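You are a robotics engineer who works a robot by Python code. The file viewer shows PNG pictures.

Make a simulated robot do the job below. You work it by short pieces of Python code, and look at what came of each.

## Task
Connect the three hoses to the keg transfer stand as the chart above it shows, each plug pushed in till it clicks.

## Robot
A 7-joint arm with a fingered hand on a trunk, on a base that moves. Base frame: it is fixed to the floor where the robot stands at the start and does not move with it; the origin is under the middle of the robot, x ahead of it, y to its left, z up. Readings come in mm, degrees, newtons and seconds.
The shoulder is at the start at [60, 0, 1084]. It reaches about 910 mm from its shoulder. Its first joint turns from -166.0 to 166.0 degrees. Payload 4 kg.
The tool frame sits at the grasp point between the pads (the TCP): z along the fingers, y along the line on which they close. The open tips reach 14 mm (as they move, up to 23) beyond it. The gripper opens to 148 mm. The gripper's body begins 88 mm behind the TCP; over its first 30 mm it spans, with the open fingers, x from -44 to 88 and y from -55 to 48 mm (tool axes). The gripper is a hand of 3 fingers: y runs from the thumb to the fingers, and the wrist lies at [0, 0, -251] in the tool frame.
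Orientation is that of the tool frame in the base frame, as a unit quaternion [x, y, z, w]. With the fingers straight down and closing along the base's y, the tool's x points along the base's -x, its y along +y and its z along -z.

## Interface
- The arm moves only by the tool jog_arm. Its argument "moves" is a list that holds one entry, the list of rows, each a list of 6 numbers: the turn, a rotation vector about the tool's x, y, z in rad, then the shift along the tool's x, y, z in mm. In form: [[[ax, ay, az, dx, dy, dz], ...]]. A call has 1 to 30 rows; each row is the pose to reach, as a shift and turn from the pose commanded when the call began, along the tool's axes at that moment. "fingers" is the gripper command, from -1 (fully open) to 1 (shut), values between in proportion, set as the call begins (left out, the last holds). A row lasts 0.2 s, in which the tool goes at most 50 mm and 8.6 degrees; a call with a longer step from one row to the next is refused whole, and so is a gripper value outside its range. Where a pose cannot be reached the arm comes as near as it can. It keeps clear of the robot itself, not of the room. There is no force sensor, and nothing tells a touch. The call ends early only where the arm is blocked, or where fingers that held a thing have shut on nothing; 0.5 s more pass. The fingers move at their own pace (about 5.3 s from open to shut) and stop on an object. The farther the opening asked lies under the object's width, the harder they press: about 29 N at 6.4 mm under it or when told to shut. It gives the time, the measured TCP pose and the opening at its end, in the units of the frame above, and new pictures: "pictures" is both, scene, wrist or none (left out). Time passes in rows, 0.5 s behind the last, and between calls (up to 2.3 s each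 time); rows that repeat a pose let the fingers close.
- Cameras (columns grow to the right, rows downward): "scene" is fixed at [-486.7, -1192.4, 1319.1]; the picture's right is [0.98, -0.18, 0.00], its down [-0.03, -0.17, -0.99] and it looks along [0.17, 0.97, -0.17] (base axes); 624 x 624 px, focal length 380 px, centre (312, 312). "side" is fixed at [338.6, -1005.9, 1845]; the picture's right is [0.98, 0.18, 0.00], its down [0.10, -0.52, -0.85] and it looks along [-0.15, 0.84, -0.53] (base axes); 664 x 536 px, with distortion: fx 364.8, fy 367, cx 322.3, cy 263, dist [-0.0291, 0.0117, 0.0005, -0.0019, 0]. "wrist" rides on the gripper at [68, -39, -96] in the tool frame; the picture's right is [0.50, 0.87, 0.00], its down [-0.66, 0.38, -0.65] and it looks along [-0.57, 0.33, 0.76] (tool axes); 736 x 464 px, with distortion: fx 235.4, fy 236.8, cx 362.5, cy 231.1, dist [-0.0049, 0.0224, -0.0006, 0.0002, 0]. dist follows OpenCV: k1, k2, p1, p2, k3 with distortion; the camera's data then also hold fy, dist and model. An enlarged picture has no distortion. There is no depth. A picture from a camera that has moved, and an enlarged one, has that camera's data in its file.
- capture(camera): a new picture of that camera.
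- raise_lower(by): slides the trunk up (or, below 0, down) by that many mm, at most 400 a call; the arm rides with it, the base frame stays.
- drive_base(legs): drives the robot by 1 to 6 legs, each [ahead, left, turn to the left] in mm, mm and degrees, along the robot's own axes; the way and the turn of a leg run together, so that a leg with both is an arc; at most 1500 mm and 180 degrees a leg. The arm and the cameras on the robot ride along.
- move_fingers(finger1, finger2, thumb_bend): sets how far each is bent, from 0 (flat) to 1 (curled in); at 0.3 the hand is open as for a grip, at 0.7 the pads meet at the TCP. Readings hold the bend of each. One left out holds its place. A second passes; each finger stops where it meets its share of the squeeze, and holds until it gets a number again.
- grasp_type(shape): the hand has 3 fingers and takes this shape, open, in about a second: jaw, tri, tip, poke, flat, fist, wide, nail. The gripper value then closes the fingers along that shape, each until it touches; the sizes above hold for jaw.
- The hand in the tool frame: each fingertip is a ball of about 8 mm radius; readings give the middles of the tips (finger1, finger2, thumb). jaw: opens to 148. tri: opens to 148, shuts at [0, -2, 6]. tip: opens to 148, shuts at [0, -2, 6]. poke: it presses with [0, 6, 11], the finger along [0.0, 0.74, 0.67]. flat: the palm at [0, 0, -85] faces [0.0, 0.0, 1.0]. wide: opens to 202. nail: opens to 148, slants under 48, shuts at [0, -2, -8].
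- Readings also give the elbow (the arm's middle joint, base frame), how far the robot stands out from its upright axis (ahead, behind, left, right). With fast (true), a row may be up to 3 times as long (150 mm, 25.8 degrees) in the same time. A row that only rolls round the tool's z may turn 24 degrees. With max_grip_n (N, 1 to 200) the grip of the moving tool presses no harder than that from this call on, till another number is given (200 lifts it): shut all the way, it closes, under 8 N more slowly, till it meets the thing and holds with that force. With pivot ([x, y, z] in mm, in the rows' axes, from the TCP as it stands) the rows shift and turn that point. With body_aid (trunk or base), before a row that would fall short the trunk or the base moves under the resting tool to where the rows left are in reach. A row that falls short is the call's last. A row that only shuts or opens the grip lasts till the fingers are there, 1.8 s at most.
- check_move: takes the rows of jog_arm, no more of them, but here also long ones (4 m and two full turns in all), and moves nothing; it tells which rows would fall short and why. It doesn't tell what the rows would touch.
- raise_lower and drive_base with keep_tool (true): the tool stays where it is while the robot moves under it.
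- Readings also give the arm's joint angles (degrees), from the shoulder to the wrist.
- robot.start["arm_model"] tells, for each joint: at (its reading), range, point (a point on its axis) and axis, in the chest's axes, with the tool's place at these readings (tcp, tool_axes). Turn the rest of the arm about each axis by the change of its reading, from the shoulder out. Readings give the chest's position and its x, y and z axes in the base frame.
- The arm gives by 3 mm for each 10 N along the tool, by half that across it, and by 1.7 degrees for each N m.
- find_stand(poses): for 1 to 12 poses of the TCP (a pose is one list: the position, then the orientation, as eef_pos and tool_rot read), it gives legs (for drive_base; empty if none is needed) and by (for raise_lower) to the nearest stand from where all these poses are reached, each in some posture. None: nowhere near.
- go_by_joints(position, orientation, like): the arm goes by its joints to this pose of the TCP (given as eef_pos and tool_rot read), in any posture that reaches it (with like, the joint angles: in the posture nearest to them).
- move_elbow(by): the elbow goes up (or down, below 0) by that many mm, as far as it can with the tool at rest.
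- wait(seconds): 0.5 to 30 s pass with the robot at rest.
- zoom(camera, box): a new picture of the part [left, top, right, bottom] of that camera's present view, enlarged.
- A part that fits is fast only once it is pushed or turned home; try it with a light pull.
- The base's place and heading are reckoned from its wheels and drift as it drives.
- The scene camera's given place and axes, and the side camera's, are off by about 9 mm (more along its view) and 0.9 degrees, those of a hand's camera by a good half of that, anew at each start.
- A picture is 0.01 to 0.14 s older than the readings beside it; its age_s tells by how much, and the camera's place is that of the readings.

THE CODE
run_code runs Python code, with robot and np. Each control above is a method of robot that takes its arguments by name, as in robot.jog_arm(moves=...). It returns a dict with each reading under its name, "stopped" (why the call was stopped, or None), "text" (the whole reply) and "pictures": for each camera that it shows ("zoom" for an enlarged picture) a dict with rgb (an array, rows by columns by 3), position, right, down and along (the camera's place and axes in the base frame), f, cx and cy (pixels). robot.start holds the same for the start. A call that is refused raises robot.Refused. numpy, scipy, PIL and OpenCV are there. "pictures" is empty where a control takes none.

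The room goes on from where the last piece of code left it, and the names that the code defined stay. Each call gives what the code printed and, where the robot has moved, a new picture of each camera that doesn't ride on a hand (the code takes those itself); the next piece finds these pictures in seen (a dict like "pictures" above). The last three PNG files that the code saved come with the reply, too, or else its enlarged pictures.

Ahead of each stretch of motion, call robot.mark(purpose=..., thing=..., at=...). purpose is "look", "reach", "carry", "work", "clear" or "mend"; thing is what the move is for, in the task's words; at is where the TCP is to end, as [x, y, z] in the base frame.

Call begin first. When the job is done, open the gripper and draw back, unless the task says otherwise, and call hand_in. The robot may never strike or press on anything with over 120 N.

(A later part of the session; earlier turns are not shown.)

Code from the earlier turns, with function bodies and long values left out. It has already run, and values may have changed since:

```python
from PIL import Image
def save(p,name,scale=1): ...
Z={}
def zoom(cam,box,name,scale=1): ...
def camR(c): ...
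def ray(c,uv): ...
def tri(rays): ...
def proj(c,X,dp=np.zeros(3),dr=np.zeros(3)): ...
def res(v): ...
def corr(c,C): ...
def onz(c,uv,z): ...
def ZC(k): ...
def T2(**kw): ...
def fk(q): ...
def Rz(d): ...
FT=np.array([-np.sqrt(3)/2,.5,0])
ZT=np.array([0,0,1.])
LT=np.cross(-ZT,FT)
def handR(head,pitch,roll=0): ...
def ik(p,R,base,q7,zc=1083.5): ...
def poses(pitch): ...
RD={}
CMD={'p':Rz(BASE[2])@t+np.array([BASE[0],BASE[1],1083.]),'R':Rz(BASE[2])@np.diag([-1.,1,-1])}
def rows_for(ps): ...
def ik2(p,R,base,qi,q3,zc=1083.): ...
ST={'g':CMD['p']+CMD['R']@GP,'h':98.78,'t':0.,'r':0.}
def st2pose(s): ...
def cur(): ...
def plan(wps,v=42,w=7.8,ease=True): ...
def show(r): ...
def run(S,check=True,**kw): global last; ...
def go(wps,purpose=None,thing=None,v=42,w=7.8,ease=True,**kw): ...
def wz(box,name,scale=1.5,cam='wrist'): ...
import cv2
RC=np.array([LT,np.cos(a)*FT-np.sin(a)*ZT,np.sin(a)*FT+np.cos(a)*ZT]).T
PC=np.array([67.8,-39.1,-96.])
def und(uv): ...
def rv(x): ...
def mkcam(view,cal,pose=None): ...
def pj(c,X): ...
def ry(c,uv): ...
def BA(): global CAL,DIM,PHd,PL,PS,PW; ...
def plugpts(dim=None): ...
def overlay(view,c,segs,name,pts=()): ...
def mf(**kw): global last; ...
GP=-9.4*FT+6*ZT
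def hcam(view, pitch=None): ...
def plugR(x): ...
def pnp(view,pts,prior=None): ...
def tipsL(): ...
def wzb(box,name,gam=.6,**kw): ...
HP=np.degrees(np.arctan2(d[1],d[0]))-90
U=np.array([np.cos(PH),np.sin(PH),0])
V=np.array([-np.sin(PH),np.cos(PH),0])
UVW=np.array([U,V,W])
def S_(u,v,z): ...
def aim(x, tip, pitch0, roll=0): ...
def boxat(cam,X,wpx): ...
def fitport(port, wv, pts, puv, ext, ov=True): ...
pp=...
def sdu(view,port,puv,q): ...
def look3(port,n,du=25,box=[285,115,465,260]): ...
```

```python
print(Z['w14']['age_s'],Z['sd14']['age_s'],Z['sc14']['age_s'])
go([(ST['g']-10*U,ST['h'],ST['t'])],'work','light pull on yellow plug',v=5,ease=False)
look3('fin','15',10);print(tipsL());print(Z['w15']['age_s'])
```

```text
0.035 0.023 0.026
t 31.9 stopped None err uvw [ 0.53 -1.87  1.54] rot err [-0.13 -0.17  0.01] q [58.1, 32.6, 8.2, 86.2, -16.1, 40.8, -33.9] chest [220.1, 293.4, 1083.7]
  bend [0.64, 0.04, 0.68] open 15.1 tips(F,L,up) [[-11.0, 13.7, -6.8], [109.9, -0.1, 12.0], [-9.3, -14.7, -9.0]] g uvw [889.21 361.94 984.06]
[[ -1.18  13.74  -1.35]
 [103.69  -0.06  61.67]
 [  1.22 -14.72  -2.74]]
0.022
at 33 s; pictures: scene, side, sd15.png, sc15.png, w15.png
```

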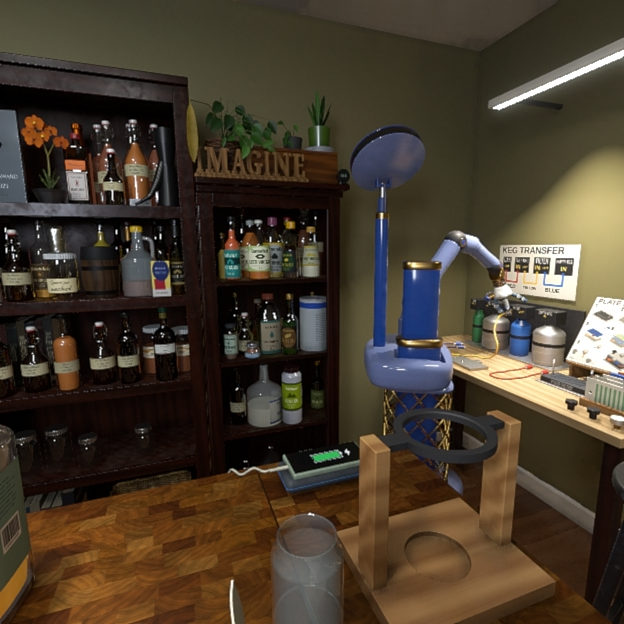

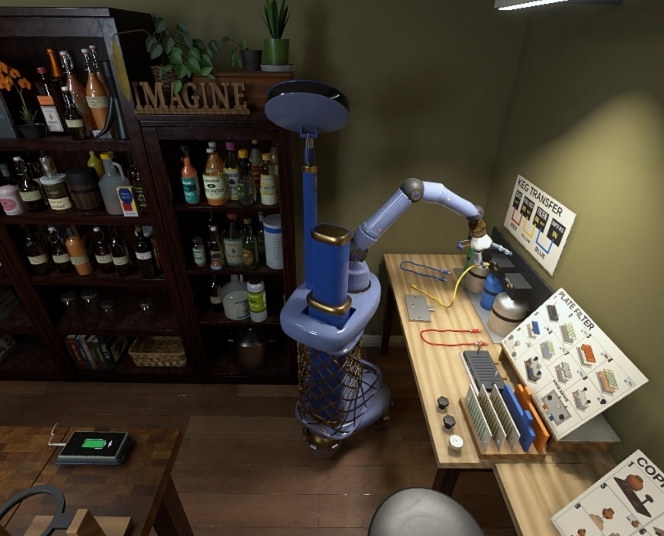

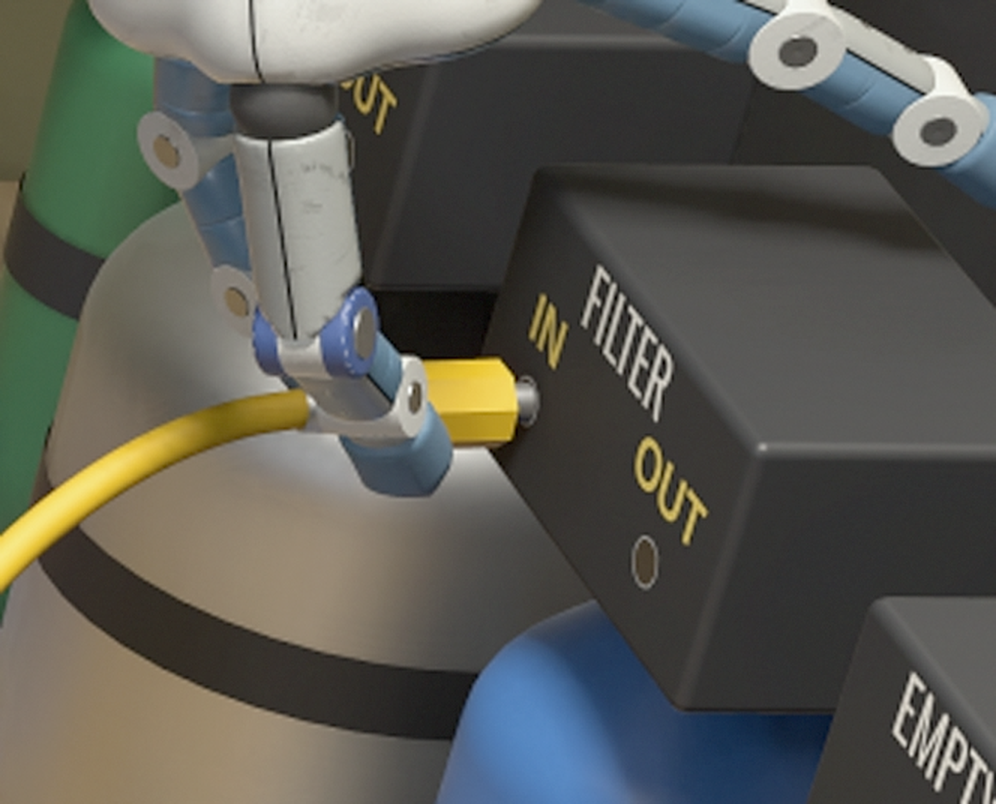

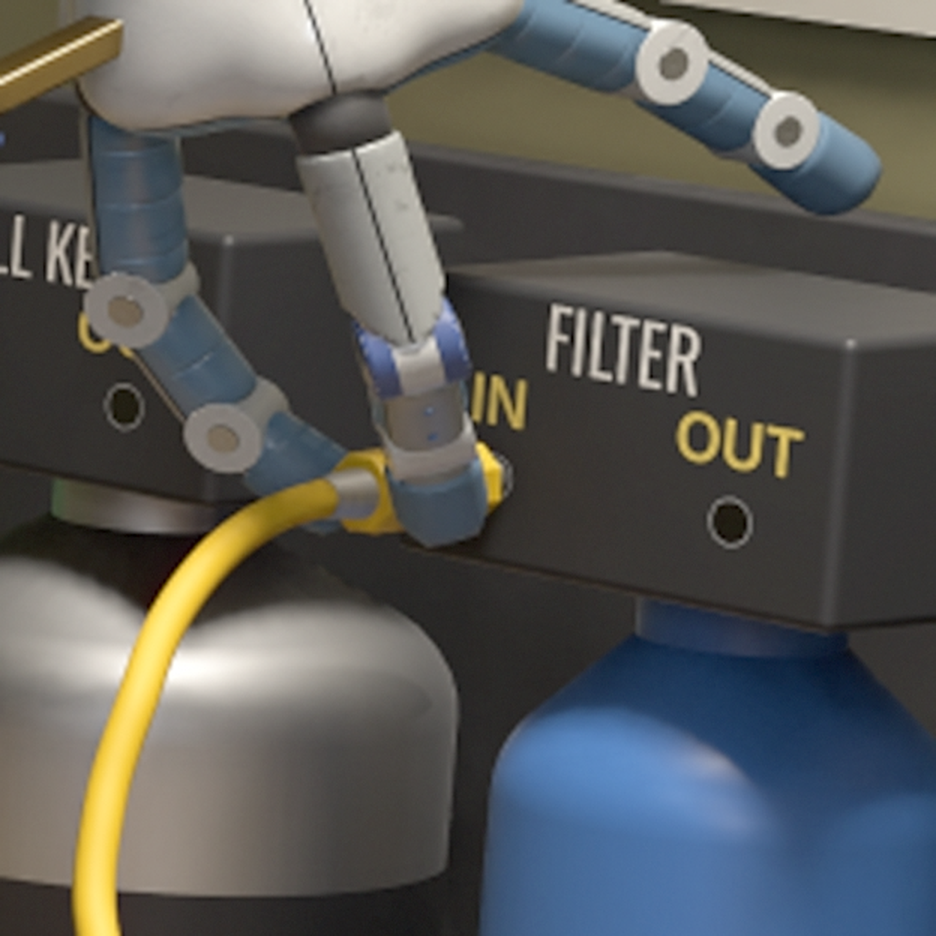

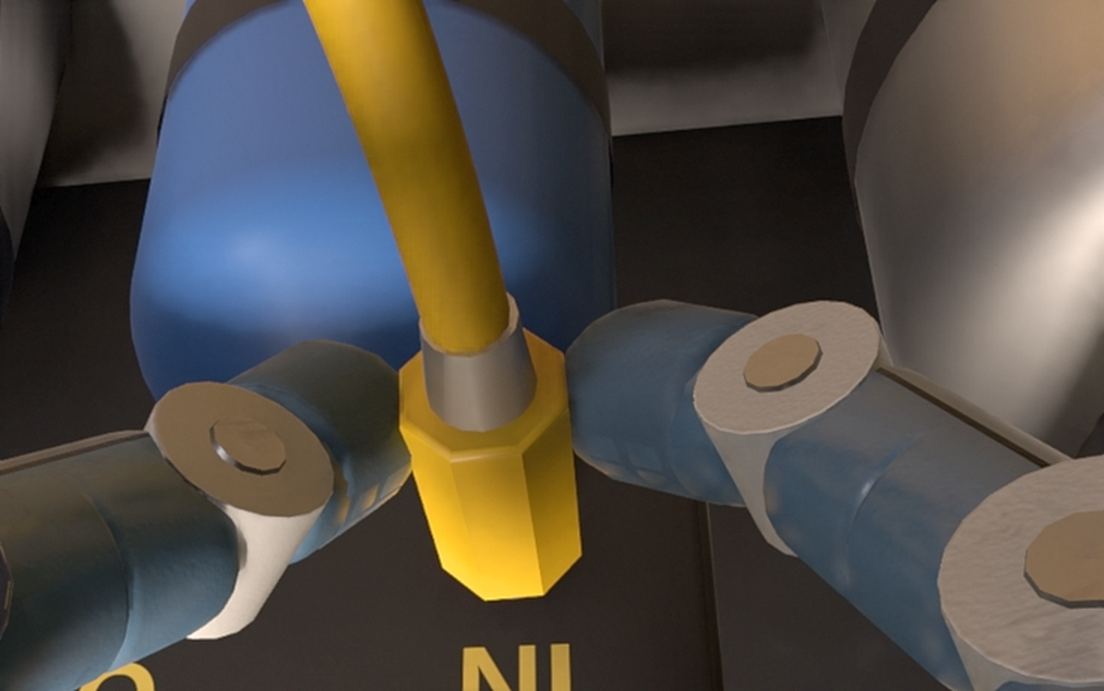

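```python
def wbox(X,wpx):
    c={'f':235.4,'fy':236.8,'cx':362.5,'cy':231.1,'p':CMD['p']+CMD['R']@(PC+RC@CAL[2,:3]),'R':CMD['R']@RC@rv(CAL[2,3:])}
    u,v=pj(c,X)/1.5;return [u-wpx/2,v-wpx*.313,u+wpx/2,v+wpx*.313]
wzb(boxat('side',PW['ekin'],20),'a1',cam='side',gam=.45);wzb(boxat('scene',PW['ekin'],20),'a2',cam='scene',gam=.45)
w=robot.capture(camera='wrist');print(w['text']);save(w['pictures']['wrist'],'w.png',1.5)
im=Z['w8']['rgb'][360:461,310:440].astype(float);Image.fromarray(np.clip(im*5,0,255).astype(np.uint8)).resize((910,707),Image.BICUBIC).save('a2.png')
```

```text
taken
at 33 s; pictures: a1.png, w.png, a2.png
```

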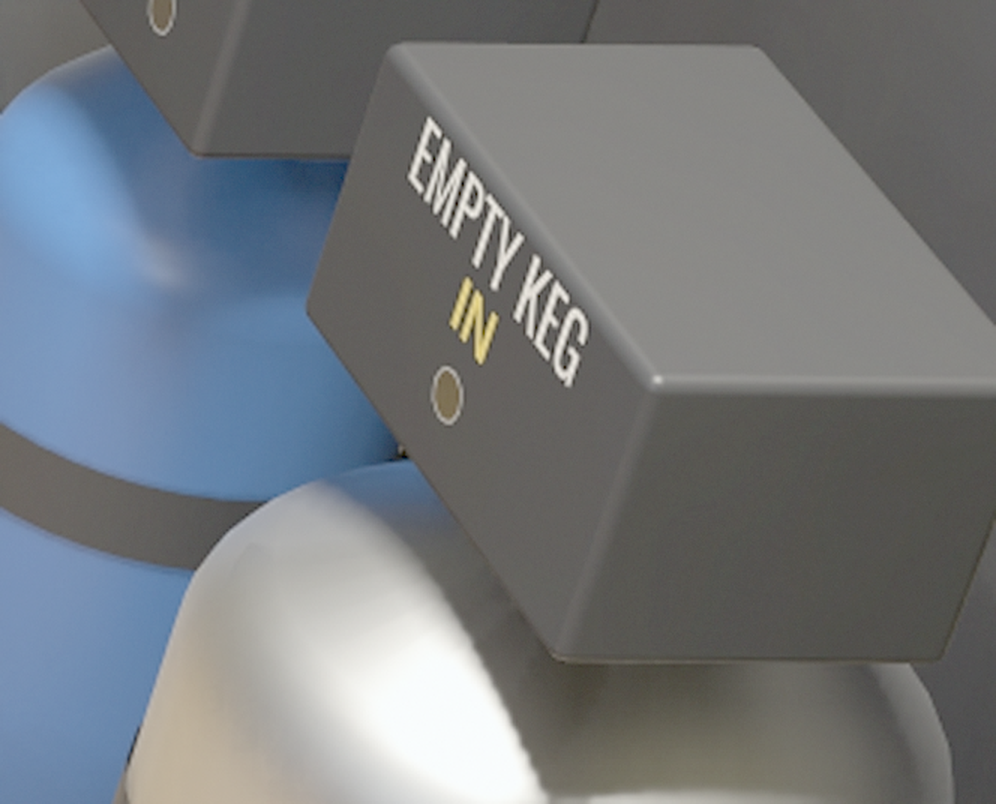

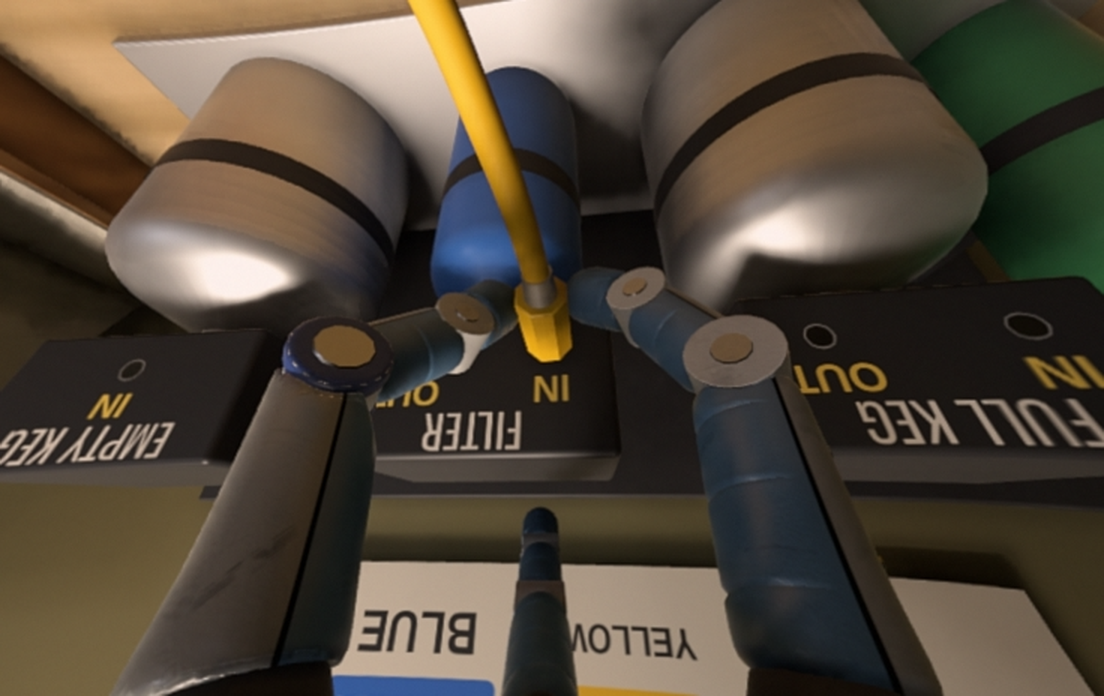

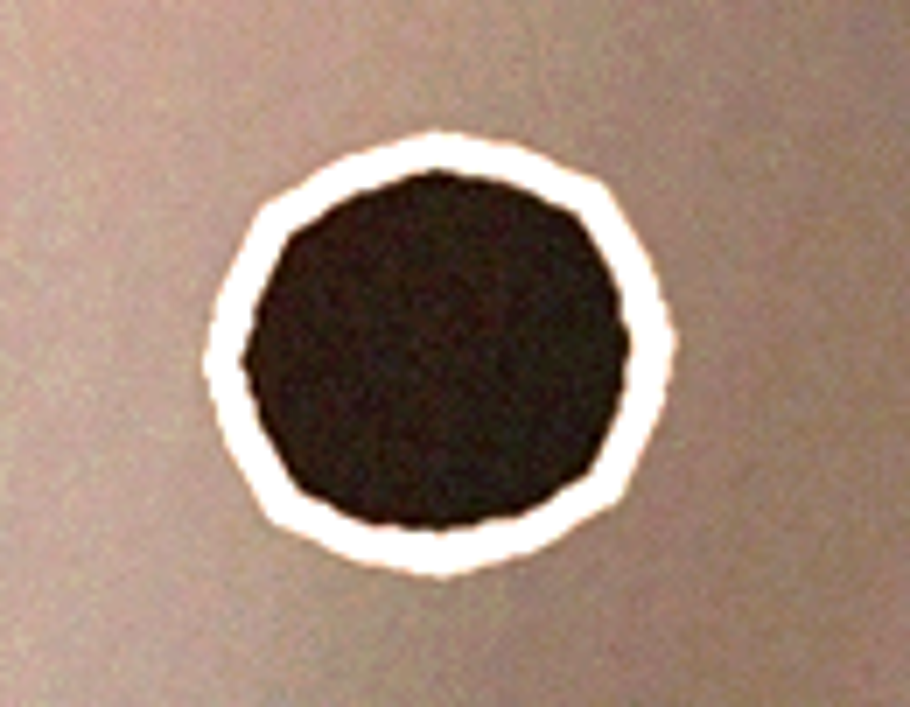

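```python
go([(ST['g']-11*U+[0,0,.5],ST['h']+4,ST['t'])],'work','push yellow plug into FILTER IN',v=6,ease=False)
mf(finger1=0.76,thumb_bend=0.69)
look3('fin','16',10);print(tipsL())
```

```text
t 34.2 stopped None err uvw [ 0.62 -3.12  1.74] rot err [-0.2  -0.25 -0.04] q [60.2, 30.6, 10.1, 89.6, -15.3, 38.9, -38.6] chest [220.4, 293.1, 1083.7]
  bend [0.64, 0.04, 0.7] open 11.8 tips(F,L,up) [[-16.2, 13.6, -6.3], [109.9, -0.1, 12.0], [-6.3, -10.2, -8.5]] g uvw [878.21 361.94 984.56]
t 35.8 stopped None err uvw [-0.98 -1.75  1.04] rot err [-0.21  0.12  0.09] q [60.2, 30.5, 10.3, 89.7, -15.2, 39.2, -38.7] chest [219.8, 293.3, 1083.6]
  bend [0.65, 0.04, 0.68] open 10.3 tips(F,L,up) [[-11.0, 13.9, -6.3], [109.9, -0.1, 12.0], [-6.9, -10.7, -6.8]] g uvw [878.21 361.94 984.56]
[[ -1.41  13.88  -0.9 ]
 [103.69  -0.06  61.67]
 [  2.65 -10.7    0.21]]
at 36 s; pictures: scene, side, sd16.png, sc16.png, w16.png
```

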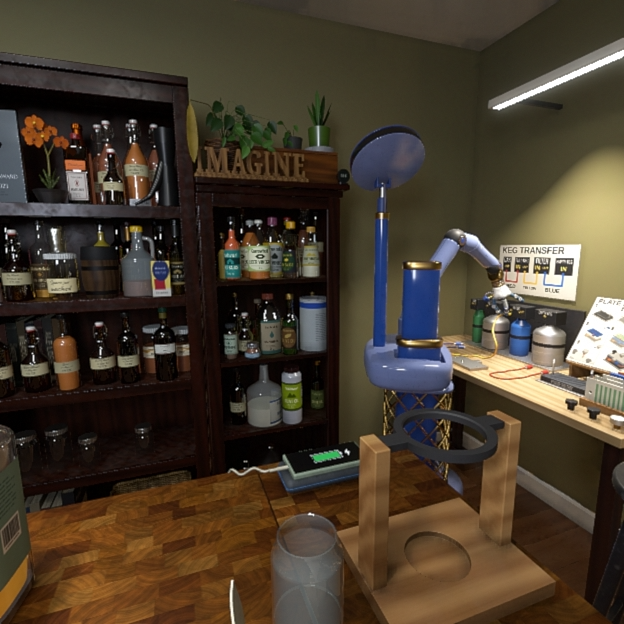

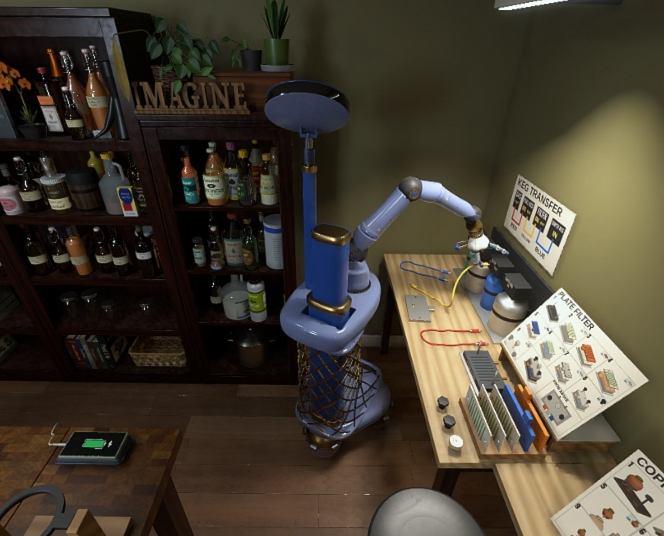

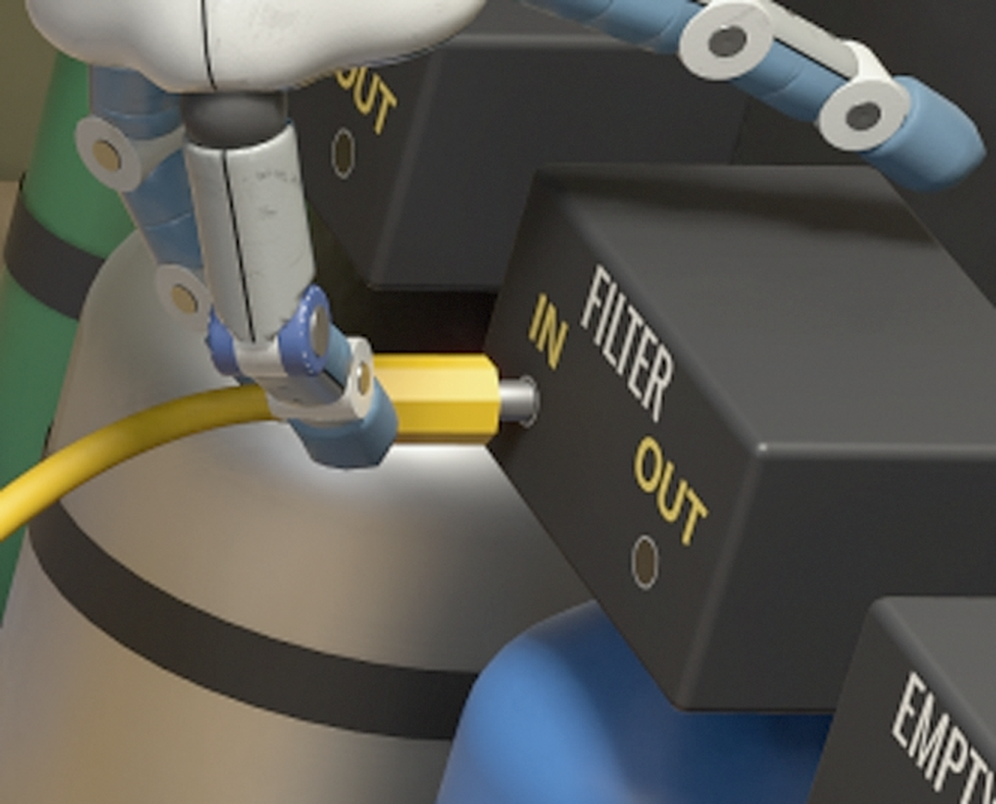

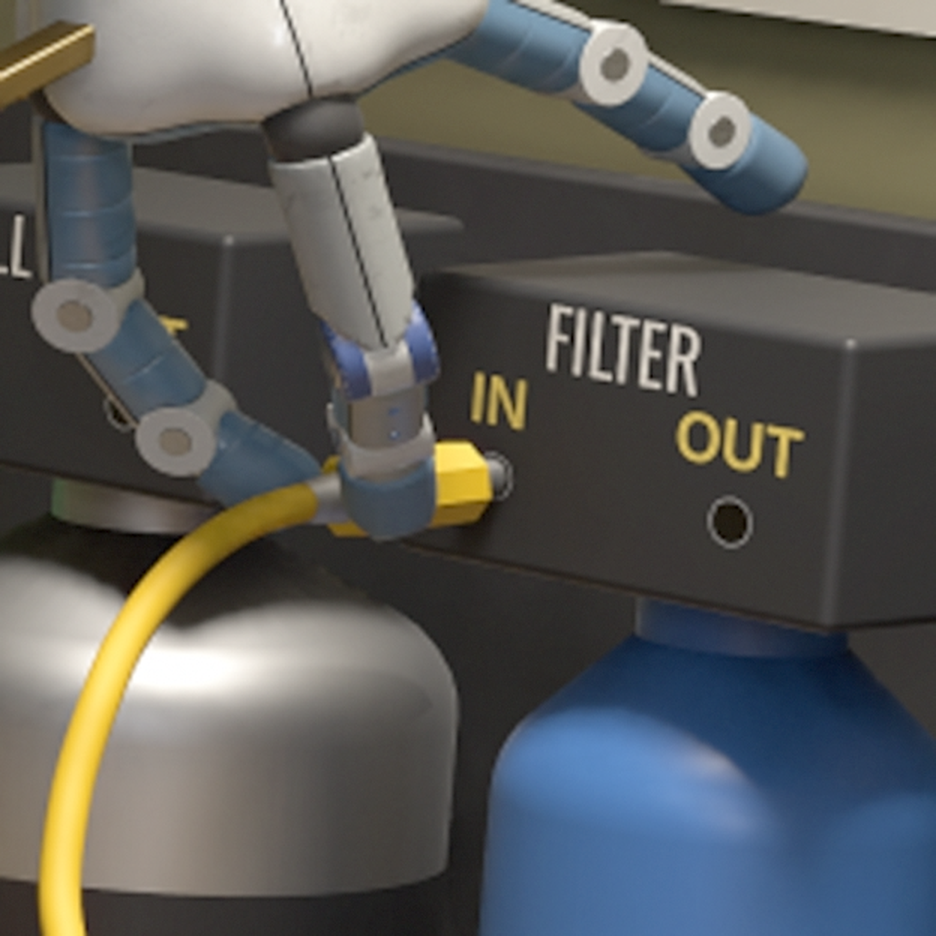

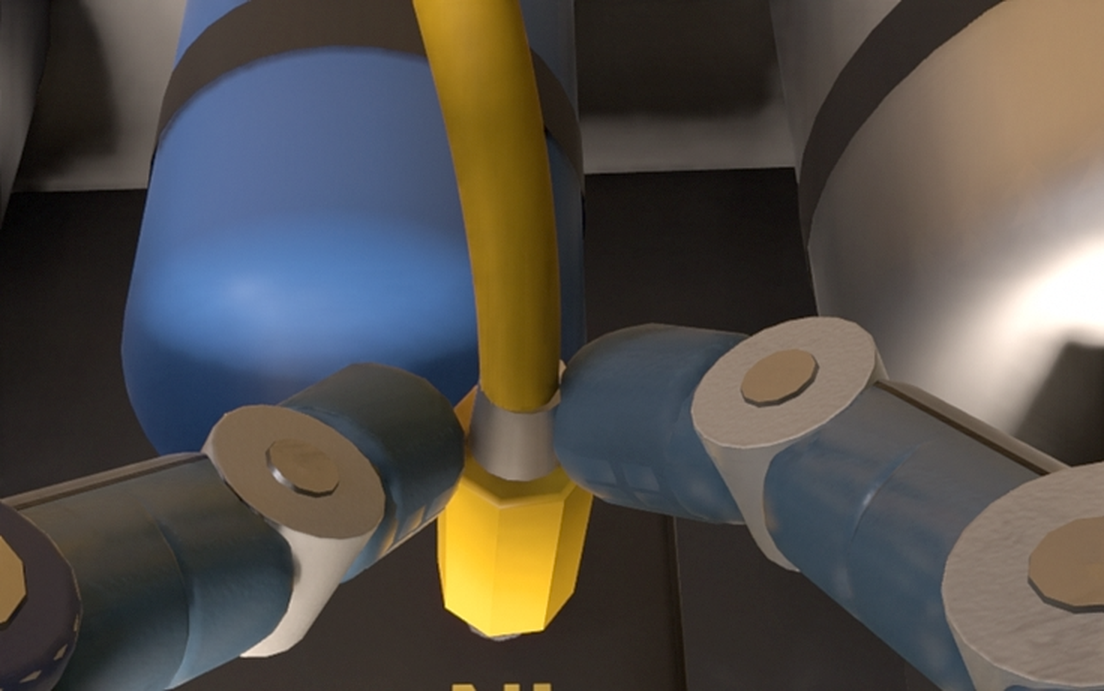

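```python
def ax(pp,du,pitch,roll=0,dz=0,head=None):
    # hand state with the centre of the three tips on the port's axis, du from the face
    head=HP if head is None else head
    R=handR(head,pitch,roll);return (pp+du*U+[0,0,dz]+R@(GP-6*ZT),head,pitch,roll)
for roll in(0,25,-25):
    S=plan([ax(pp,-40,55,roll/2),ax(pp,-24,84,roll)]);print(roll,len(S),robot.check_move(moves=[rows_for([st2pose(s) for s in S])])['text'])
    p,R=st2pose(S[-1]);print(' cam',UVW@(p+R@PC),'wrist',UVW@(p-251*R[:,2]))
wzb([395,235,505,323],'sdh',cam='side',gam=.8);wzb([435,285,535,385],'sch',cam='scene',gam=.8)
def hose3d(a,b,col):
    out=[]
    for v in(a,b):
        hsv=cv2.cvtColor(Z[v]['rgb'],cv2.COLOR_RGB2HSV).astype(int)
        m={'y':(hsv[...,0]>16)&(hsv[...,0]<32)&(hsv[...,1]>165),'r':((hsv[...,0]<7)|(hsv[...,0]>172))&(hsv[...,1]>140),'b':(hsv[...,0]>100)&(hsv[...,0]<120)&(hsv[...,1]>110)}[col]
        out.append(cv2.distanceTransform(m.astype(np.uint8),cv2.DIST_L2,3))
    g=np.stack(np.meshgrid(np.arange(560,925,3.),np.arange(60,760,3.),np.arange(762,1000,3.),indexing='ij'),-1).reshape(-1,3);ok=np.ones(len(g),bool)
    for v,m in zip((a,b),out):
        q=(pj(mkcam(v,CAL),g@UVW)/1.5).astype(int);i=(q[:,0]>=0)&(q[:,1]>=0)&(q[:,0]<m.shape[1])&(q[:,1]<m.shape[0]);q[~i]=0;ok&=i&(m[q[:,1],q[:,0]]>1.5)
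    return g[ok]
H=hose3d('sdh','sch','y')
for z_ in range(765,990,15):
    s_=H[np.abs(H[:,2]-z_)<2]
    if len(s_): print(z_,np.median(s_,0),np.ptp(s_,axis=0))
```

```text
0 10 every row is in reach
fingertips at the last pose, as now bent (base frame): [[824.0, 510.0, 976.0], [821.0, 496.0, 1097.0], [829.0, 486.0, 980.0]]
 cam [785.58 361.98 918.38] wrist [ 639.61  361.94 1012.42]
25 11 every row is in reach
fingertips at the last pose, as now bent (base frame): [[823.0, 513.0, 982.0], [828.0, 449.0, 1087.0], [828.0, 490.0, 976.0]]
 cam [785.58 390.36 924.69] wrist [ 639.61  350.58 1009.91]
-25 11 every row is in reach
fingertips at the last pose, as now bent (base frame): [[825.0, 505.0, 971.0], [813.0, 542.0, 1086.0], [829.0, 485.0, 985.0]]
 cam [785.58 333.58 924.66] wrist [ 639.61  373.29 1009.91]
765 [680. 444. 765.] [141. 117.   0.]
780 [740. 327. 780.] [183.  57.   0.]
795 [752. 300. 795.] [24. 15.  0.]
810 [744.5 282.  810. ] [27. 21.  0.]
825 [744.5 274.5 825. ] [33. 33.  0.]
840 [746.  274.5 840. ] [48. 42.  0.]
855 [747.5 276.  855. ] [60. 63.  0.]
870 [749. 282. 870.] [78. 90.  0.]
885 [755. 303. 885.] [ 99. 117.   0.]
900 [780.5 339.  900. ] [126. 144.   0.]
915 [786.5 346.5 915. ] [21. 21.  0.]
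930 [795.5 352.5 930. ] [3. 3. 0.]
945 [788. 336. 945.] [288. 261.   0.]
960 [860. 393. 960.] [57. 42.  0.]
975 [845. 366. 975.] [99. 39.  0.]
at 36 s; pictures: scene, side, sdh.png, sch.png
```

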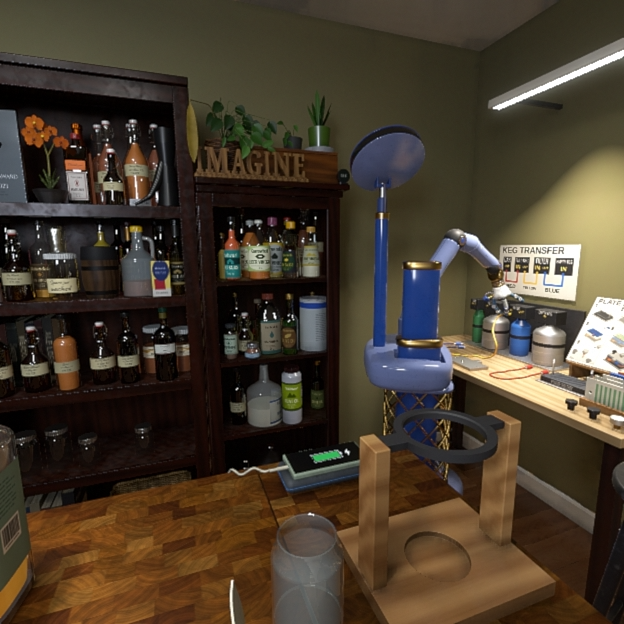

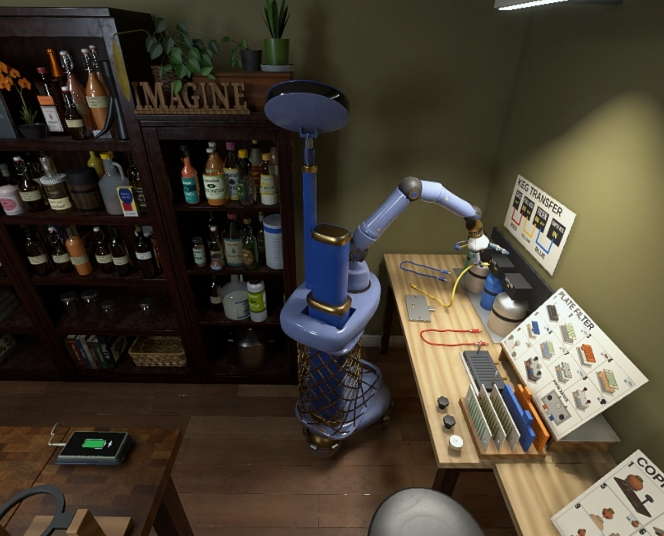

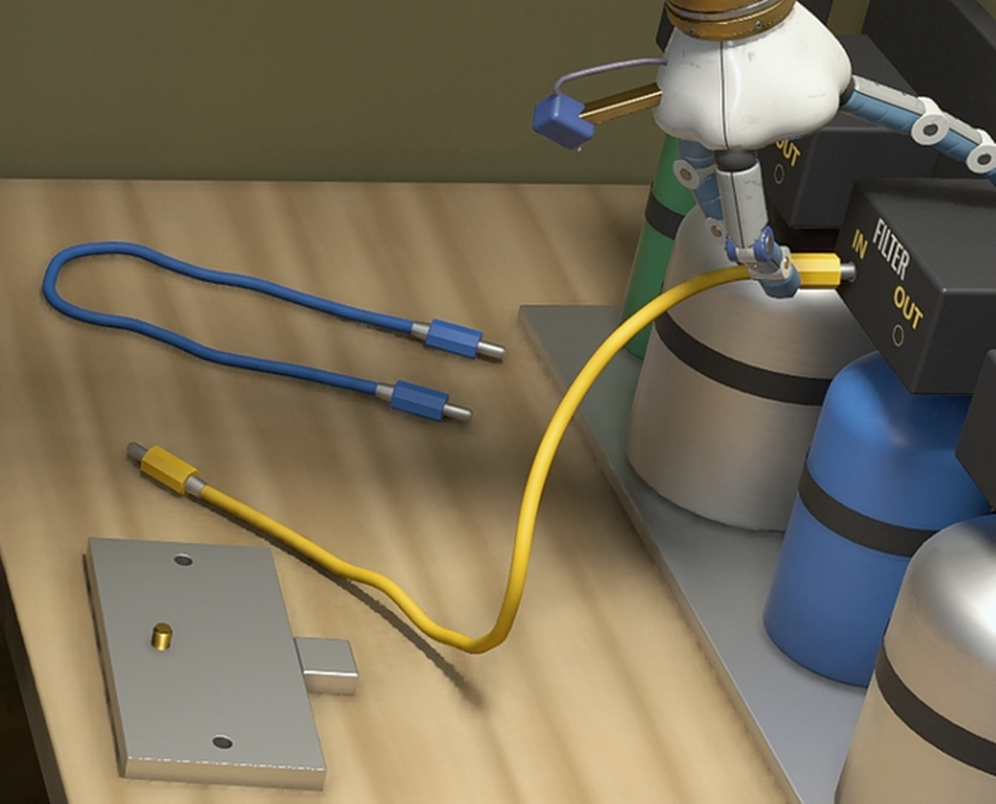

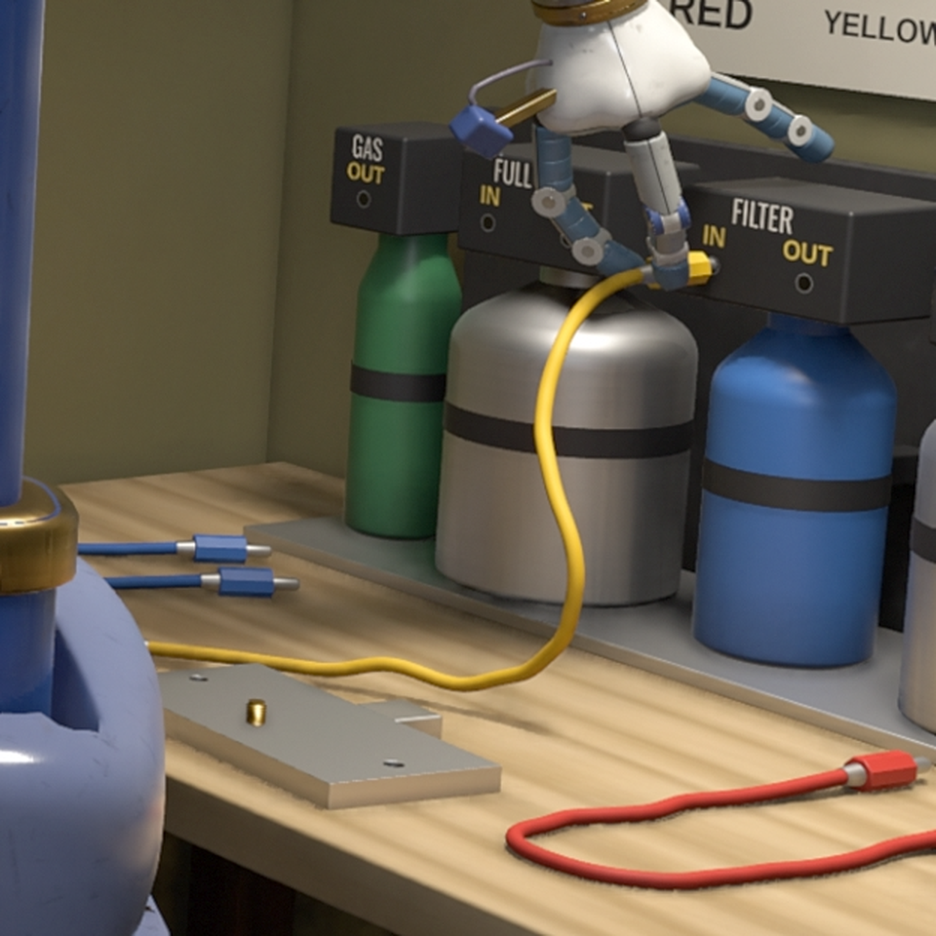

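```python
go([(ST['g']+7*U-1.5*V,ST['h'],ST['t'])],'work','push yellow plug into FILTER IN',v=4,ease=False)
mf(finger1=0.58,thumb_bend=0.58)
wzb(boxat('side',PW['fin']-10*U,34),'sd17a',cam='side',gam=.7)
go([ax(pp,-44,55,8),ax(pp,-45,84,15)],'work','push yellow plug into FILTER IN',fingers=0.7)
wzb([255,130,485,290],'w17',gam=.8);wzb(boxat('side',PW['fin']-70*U,70),'sd17',cam='side',gam=.7)
```

```text
t 36.7 stopped None err uvw [-4.69 -1.18  1.04] rot err [-0.13  0.33  0.11] q [60.4, 31.3, 10.4, 88.4, -15.0, 40.2, -39.1] chest [218.2, 293.8, 1083.5]
  bend [0.64, 0.04, 0.7] open 9.8 tips(F,L,up) [[-12.2, 14.8, -7.1], [109.9, -0.1, 12.0], [-4.8, -9.3, -6.7]] g uvw [885.21 360.44 984.56]
t 38.1 stopped None err uvw [-0.25 -0.67  0.74] rot err [-0.2  -0.25 -0.04] q [60.3, 31.6, 10.2, 88.0, -15.2, 39.7, -39.0] chest [218.6, 293.5, 1083.1]
  bend [0.57, 0.04, 0.57] open 40.8 tips(F,L,up) [[-16.1, 27.9, -6.2], [109.9, -0.1, 12.0], [-16.7, -28.8, -5.8]] g uvw [885.21 360.44 984.56]
t 40.5 stopped None err uvw [-1.05 -1.74  1.73] rot err [-0.2  -0.04 -0.04] q [29.0, 41.5, -24.6, 131.9, 8.6, -72.4, -30.6] chest [218.4, 293.6, 1083.1]
  bend [0.62, 0.55, 0.62] open 36.7 tips(F,L,up) [[-11.8, 20.6, -6.1], [35.9, 0.4, -6.2], [-11.4, -19.7, -5.6]] g uvw [873.22 364.36 976.53]
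at 41 s; pictures: scene, side, sd17a.png, w17.png, sd17.png
```

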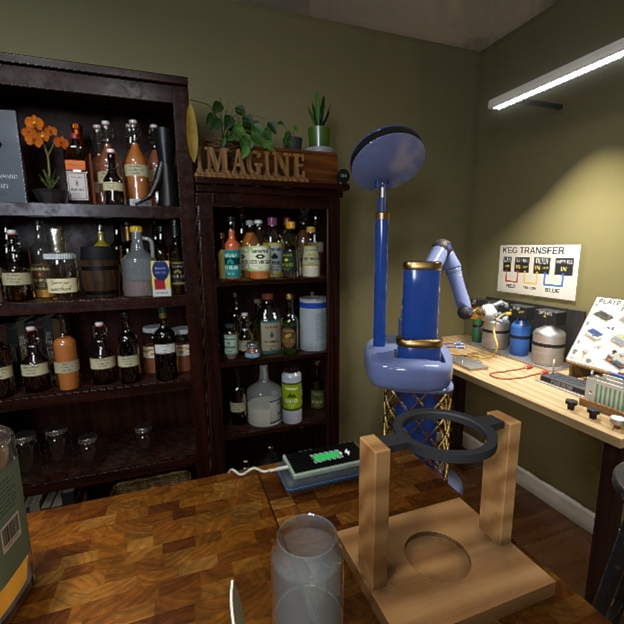

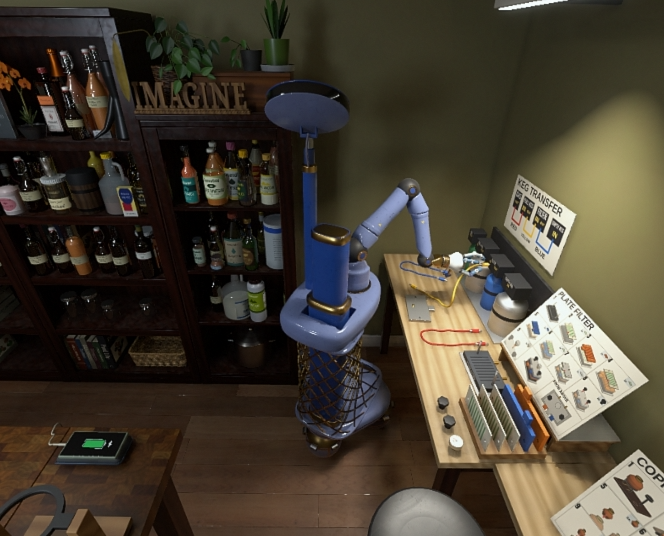

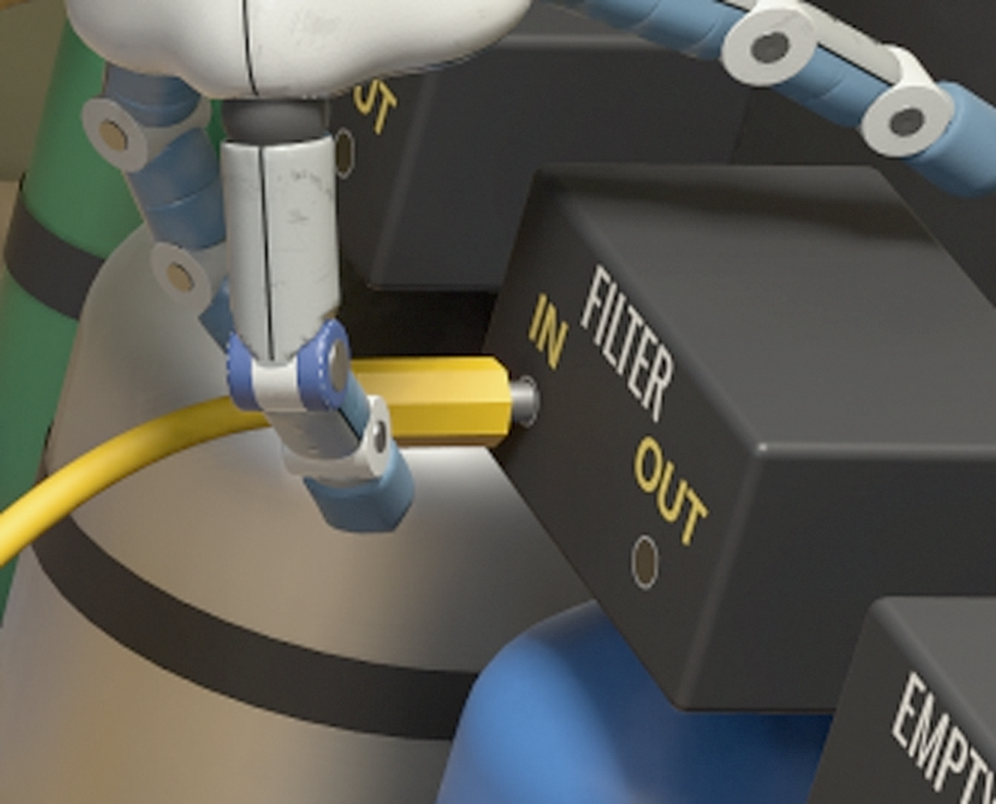

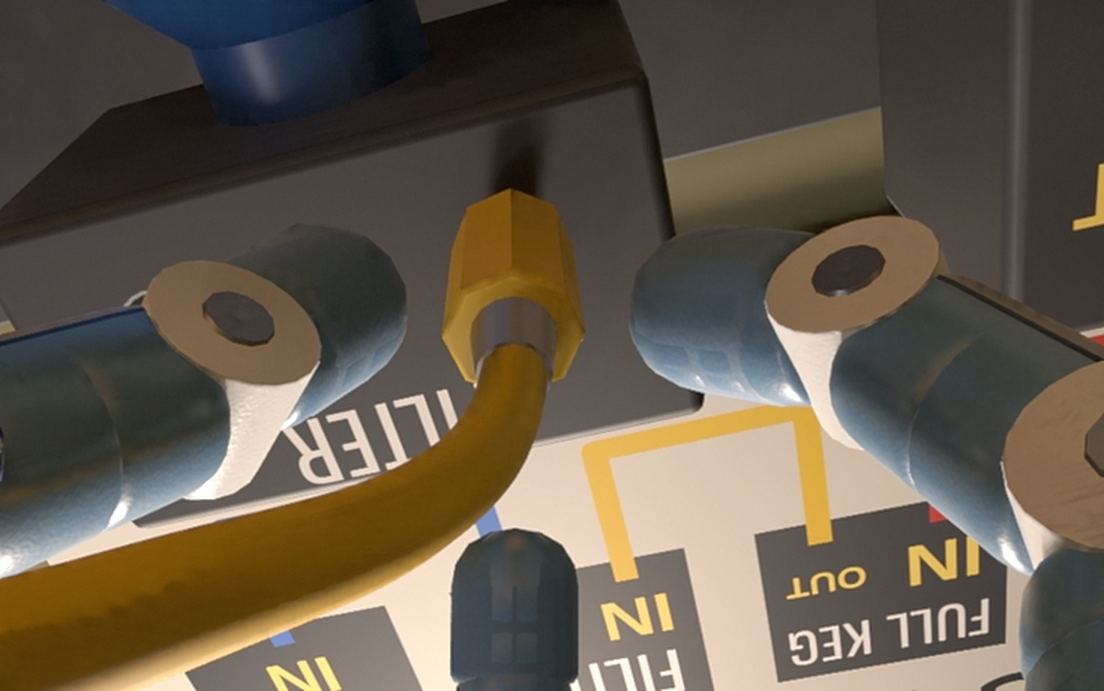

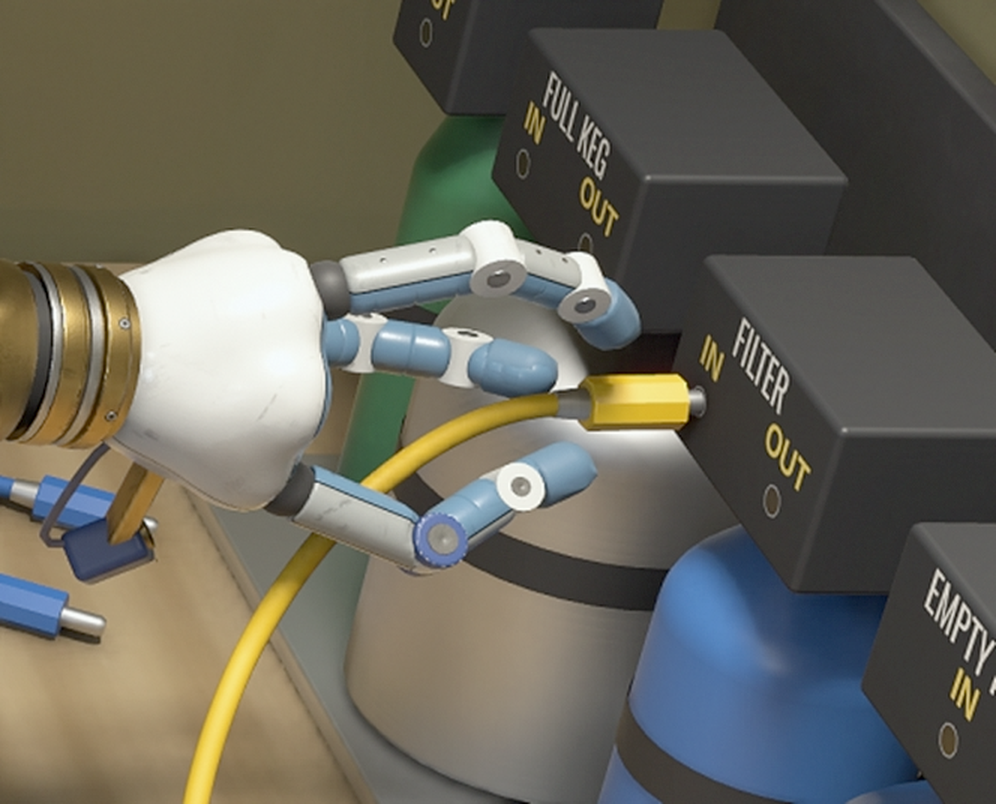

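```python
def vx(s_,k): a=np.radians(45*k);return (s_,1.0824*np.sin(a),-1.0824*np.cos(a))
pts=[(vx(2,0),(511,188)),(vx(2,-1),(467,207)),(vx(2,1),(554,204)),(vx(1,0),(512,274)),(vx(1,-1),(462,293)),(vx(1,1),(564,290)),(vx(1,-2),(442,334)),(vx(1,2),(585,332)),(vx(1,-3),(466,379)),(vx(1,3),(563,378))]
x2=pnp('w17',pts);cen=handR(0,ST['t'])@(6*ZT-GP);print('centre in plug frame',(cen-x2[:3])@plugR(x2)+[21,0,0]);print('mouth',x2[:3]+plugR(x2)@[26,0,0]-cen)
```

```text
plug x,y,z,yaw,noseup,roll [24.07 -0.59  9.15 -0.87  0.84 -1.44] rms 1.3
centre in plug frame [-2.09  0.22  0.54]
mouth [49.08 -0.98  0.19]
at 41 s; pictures: none, as the robot has not moved
```

```python
def seq(L): return np.array([np.r_[a[0],a[1],a[2],a[3]] for a in L])
robot.mark(purpose='work',thing='push yellow plug into FILTER IN',at=[float(a) for a in (pp-31*U).round()])
run(seq([ax(pp,d,84,15) for d in(-44,-43,-42,-41.5,-41)]),fingers=1)
wzb([285,150,445,265],'w18a',gam=.8)
run(seq([ax(pp,d,84,15) for d in(-37,-33,-29,-25)]))
wzb([285,150,445,265],'w18',gam=.8);wzb(boxat('side',PW['fin']-10*U,34),'sd18',cam='side',gam=.7)
```

```text
t 42.1 stopped None err uvw [-0.19 -2.41  1.13] rot err [-0.1  -0.09 -0.14] q [29.3, 41.8, -24.6, 131.2, 8.4, -72.0, -30.5] chest [218.2, 293.4, 1083.2]
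  bend [0.67, 0.68, 0.66] open 9.7 tips(F,L,up) [[-7.6, 11.0, -5.8], [11.6, 0.0, -7.9], [-7.2, -12.3, -6.4]] g uvw [877.22 364.36 976.53]
t 43.4 stopped None err uvw [-10.73  -2.47   2.23] rot err [-0.1  -0.21  0.15] q [29.7, 42.3, -24.7, 129.4, 7.9, -70.8, -30.3] chest [217.2, 294.8, 1081.7]
  bend [0.69, 0.7, 0.67] open 10.3 tips(F,L,up) [[-5.7, 8.9, -5.2], [8.2, -0.2, -3.5], [-6.3, -10.0, -5.7]] g uvw [893.22 364.36 976.53]
at 43 s; pictures: scene, side, w18a.png, w18.png, sd18.png
```

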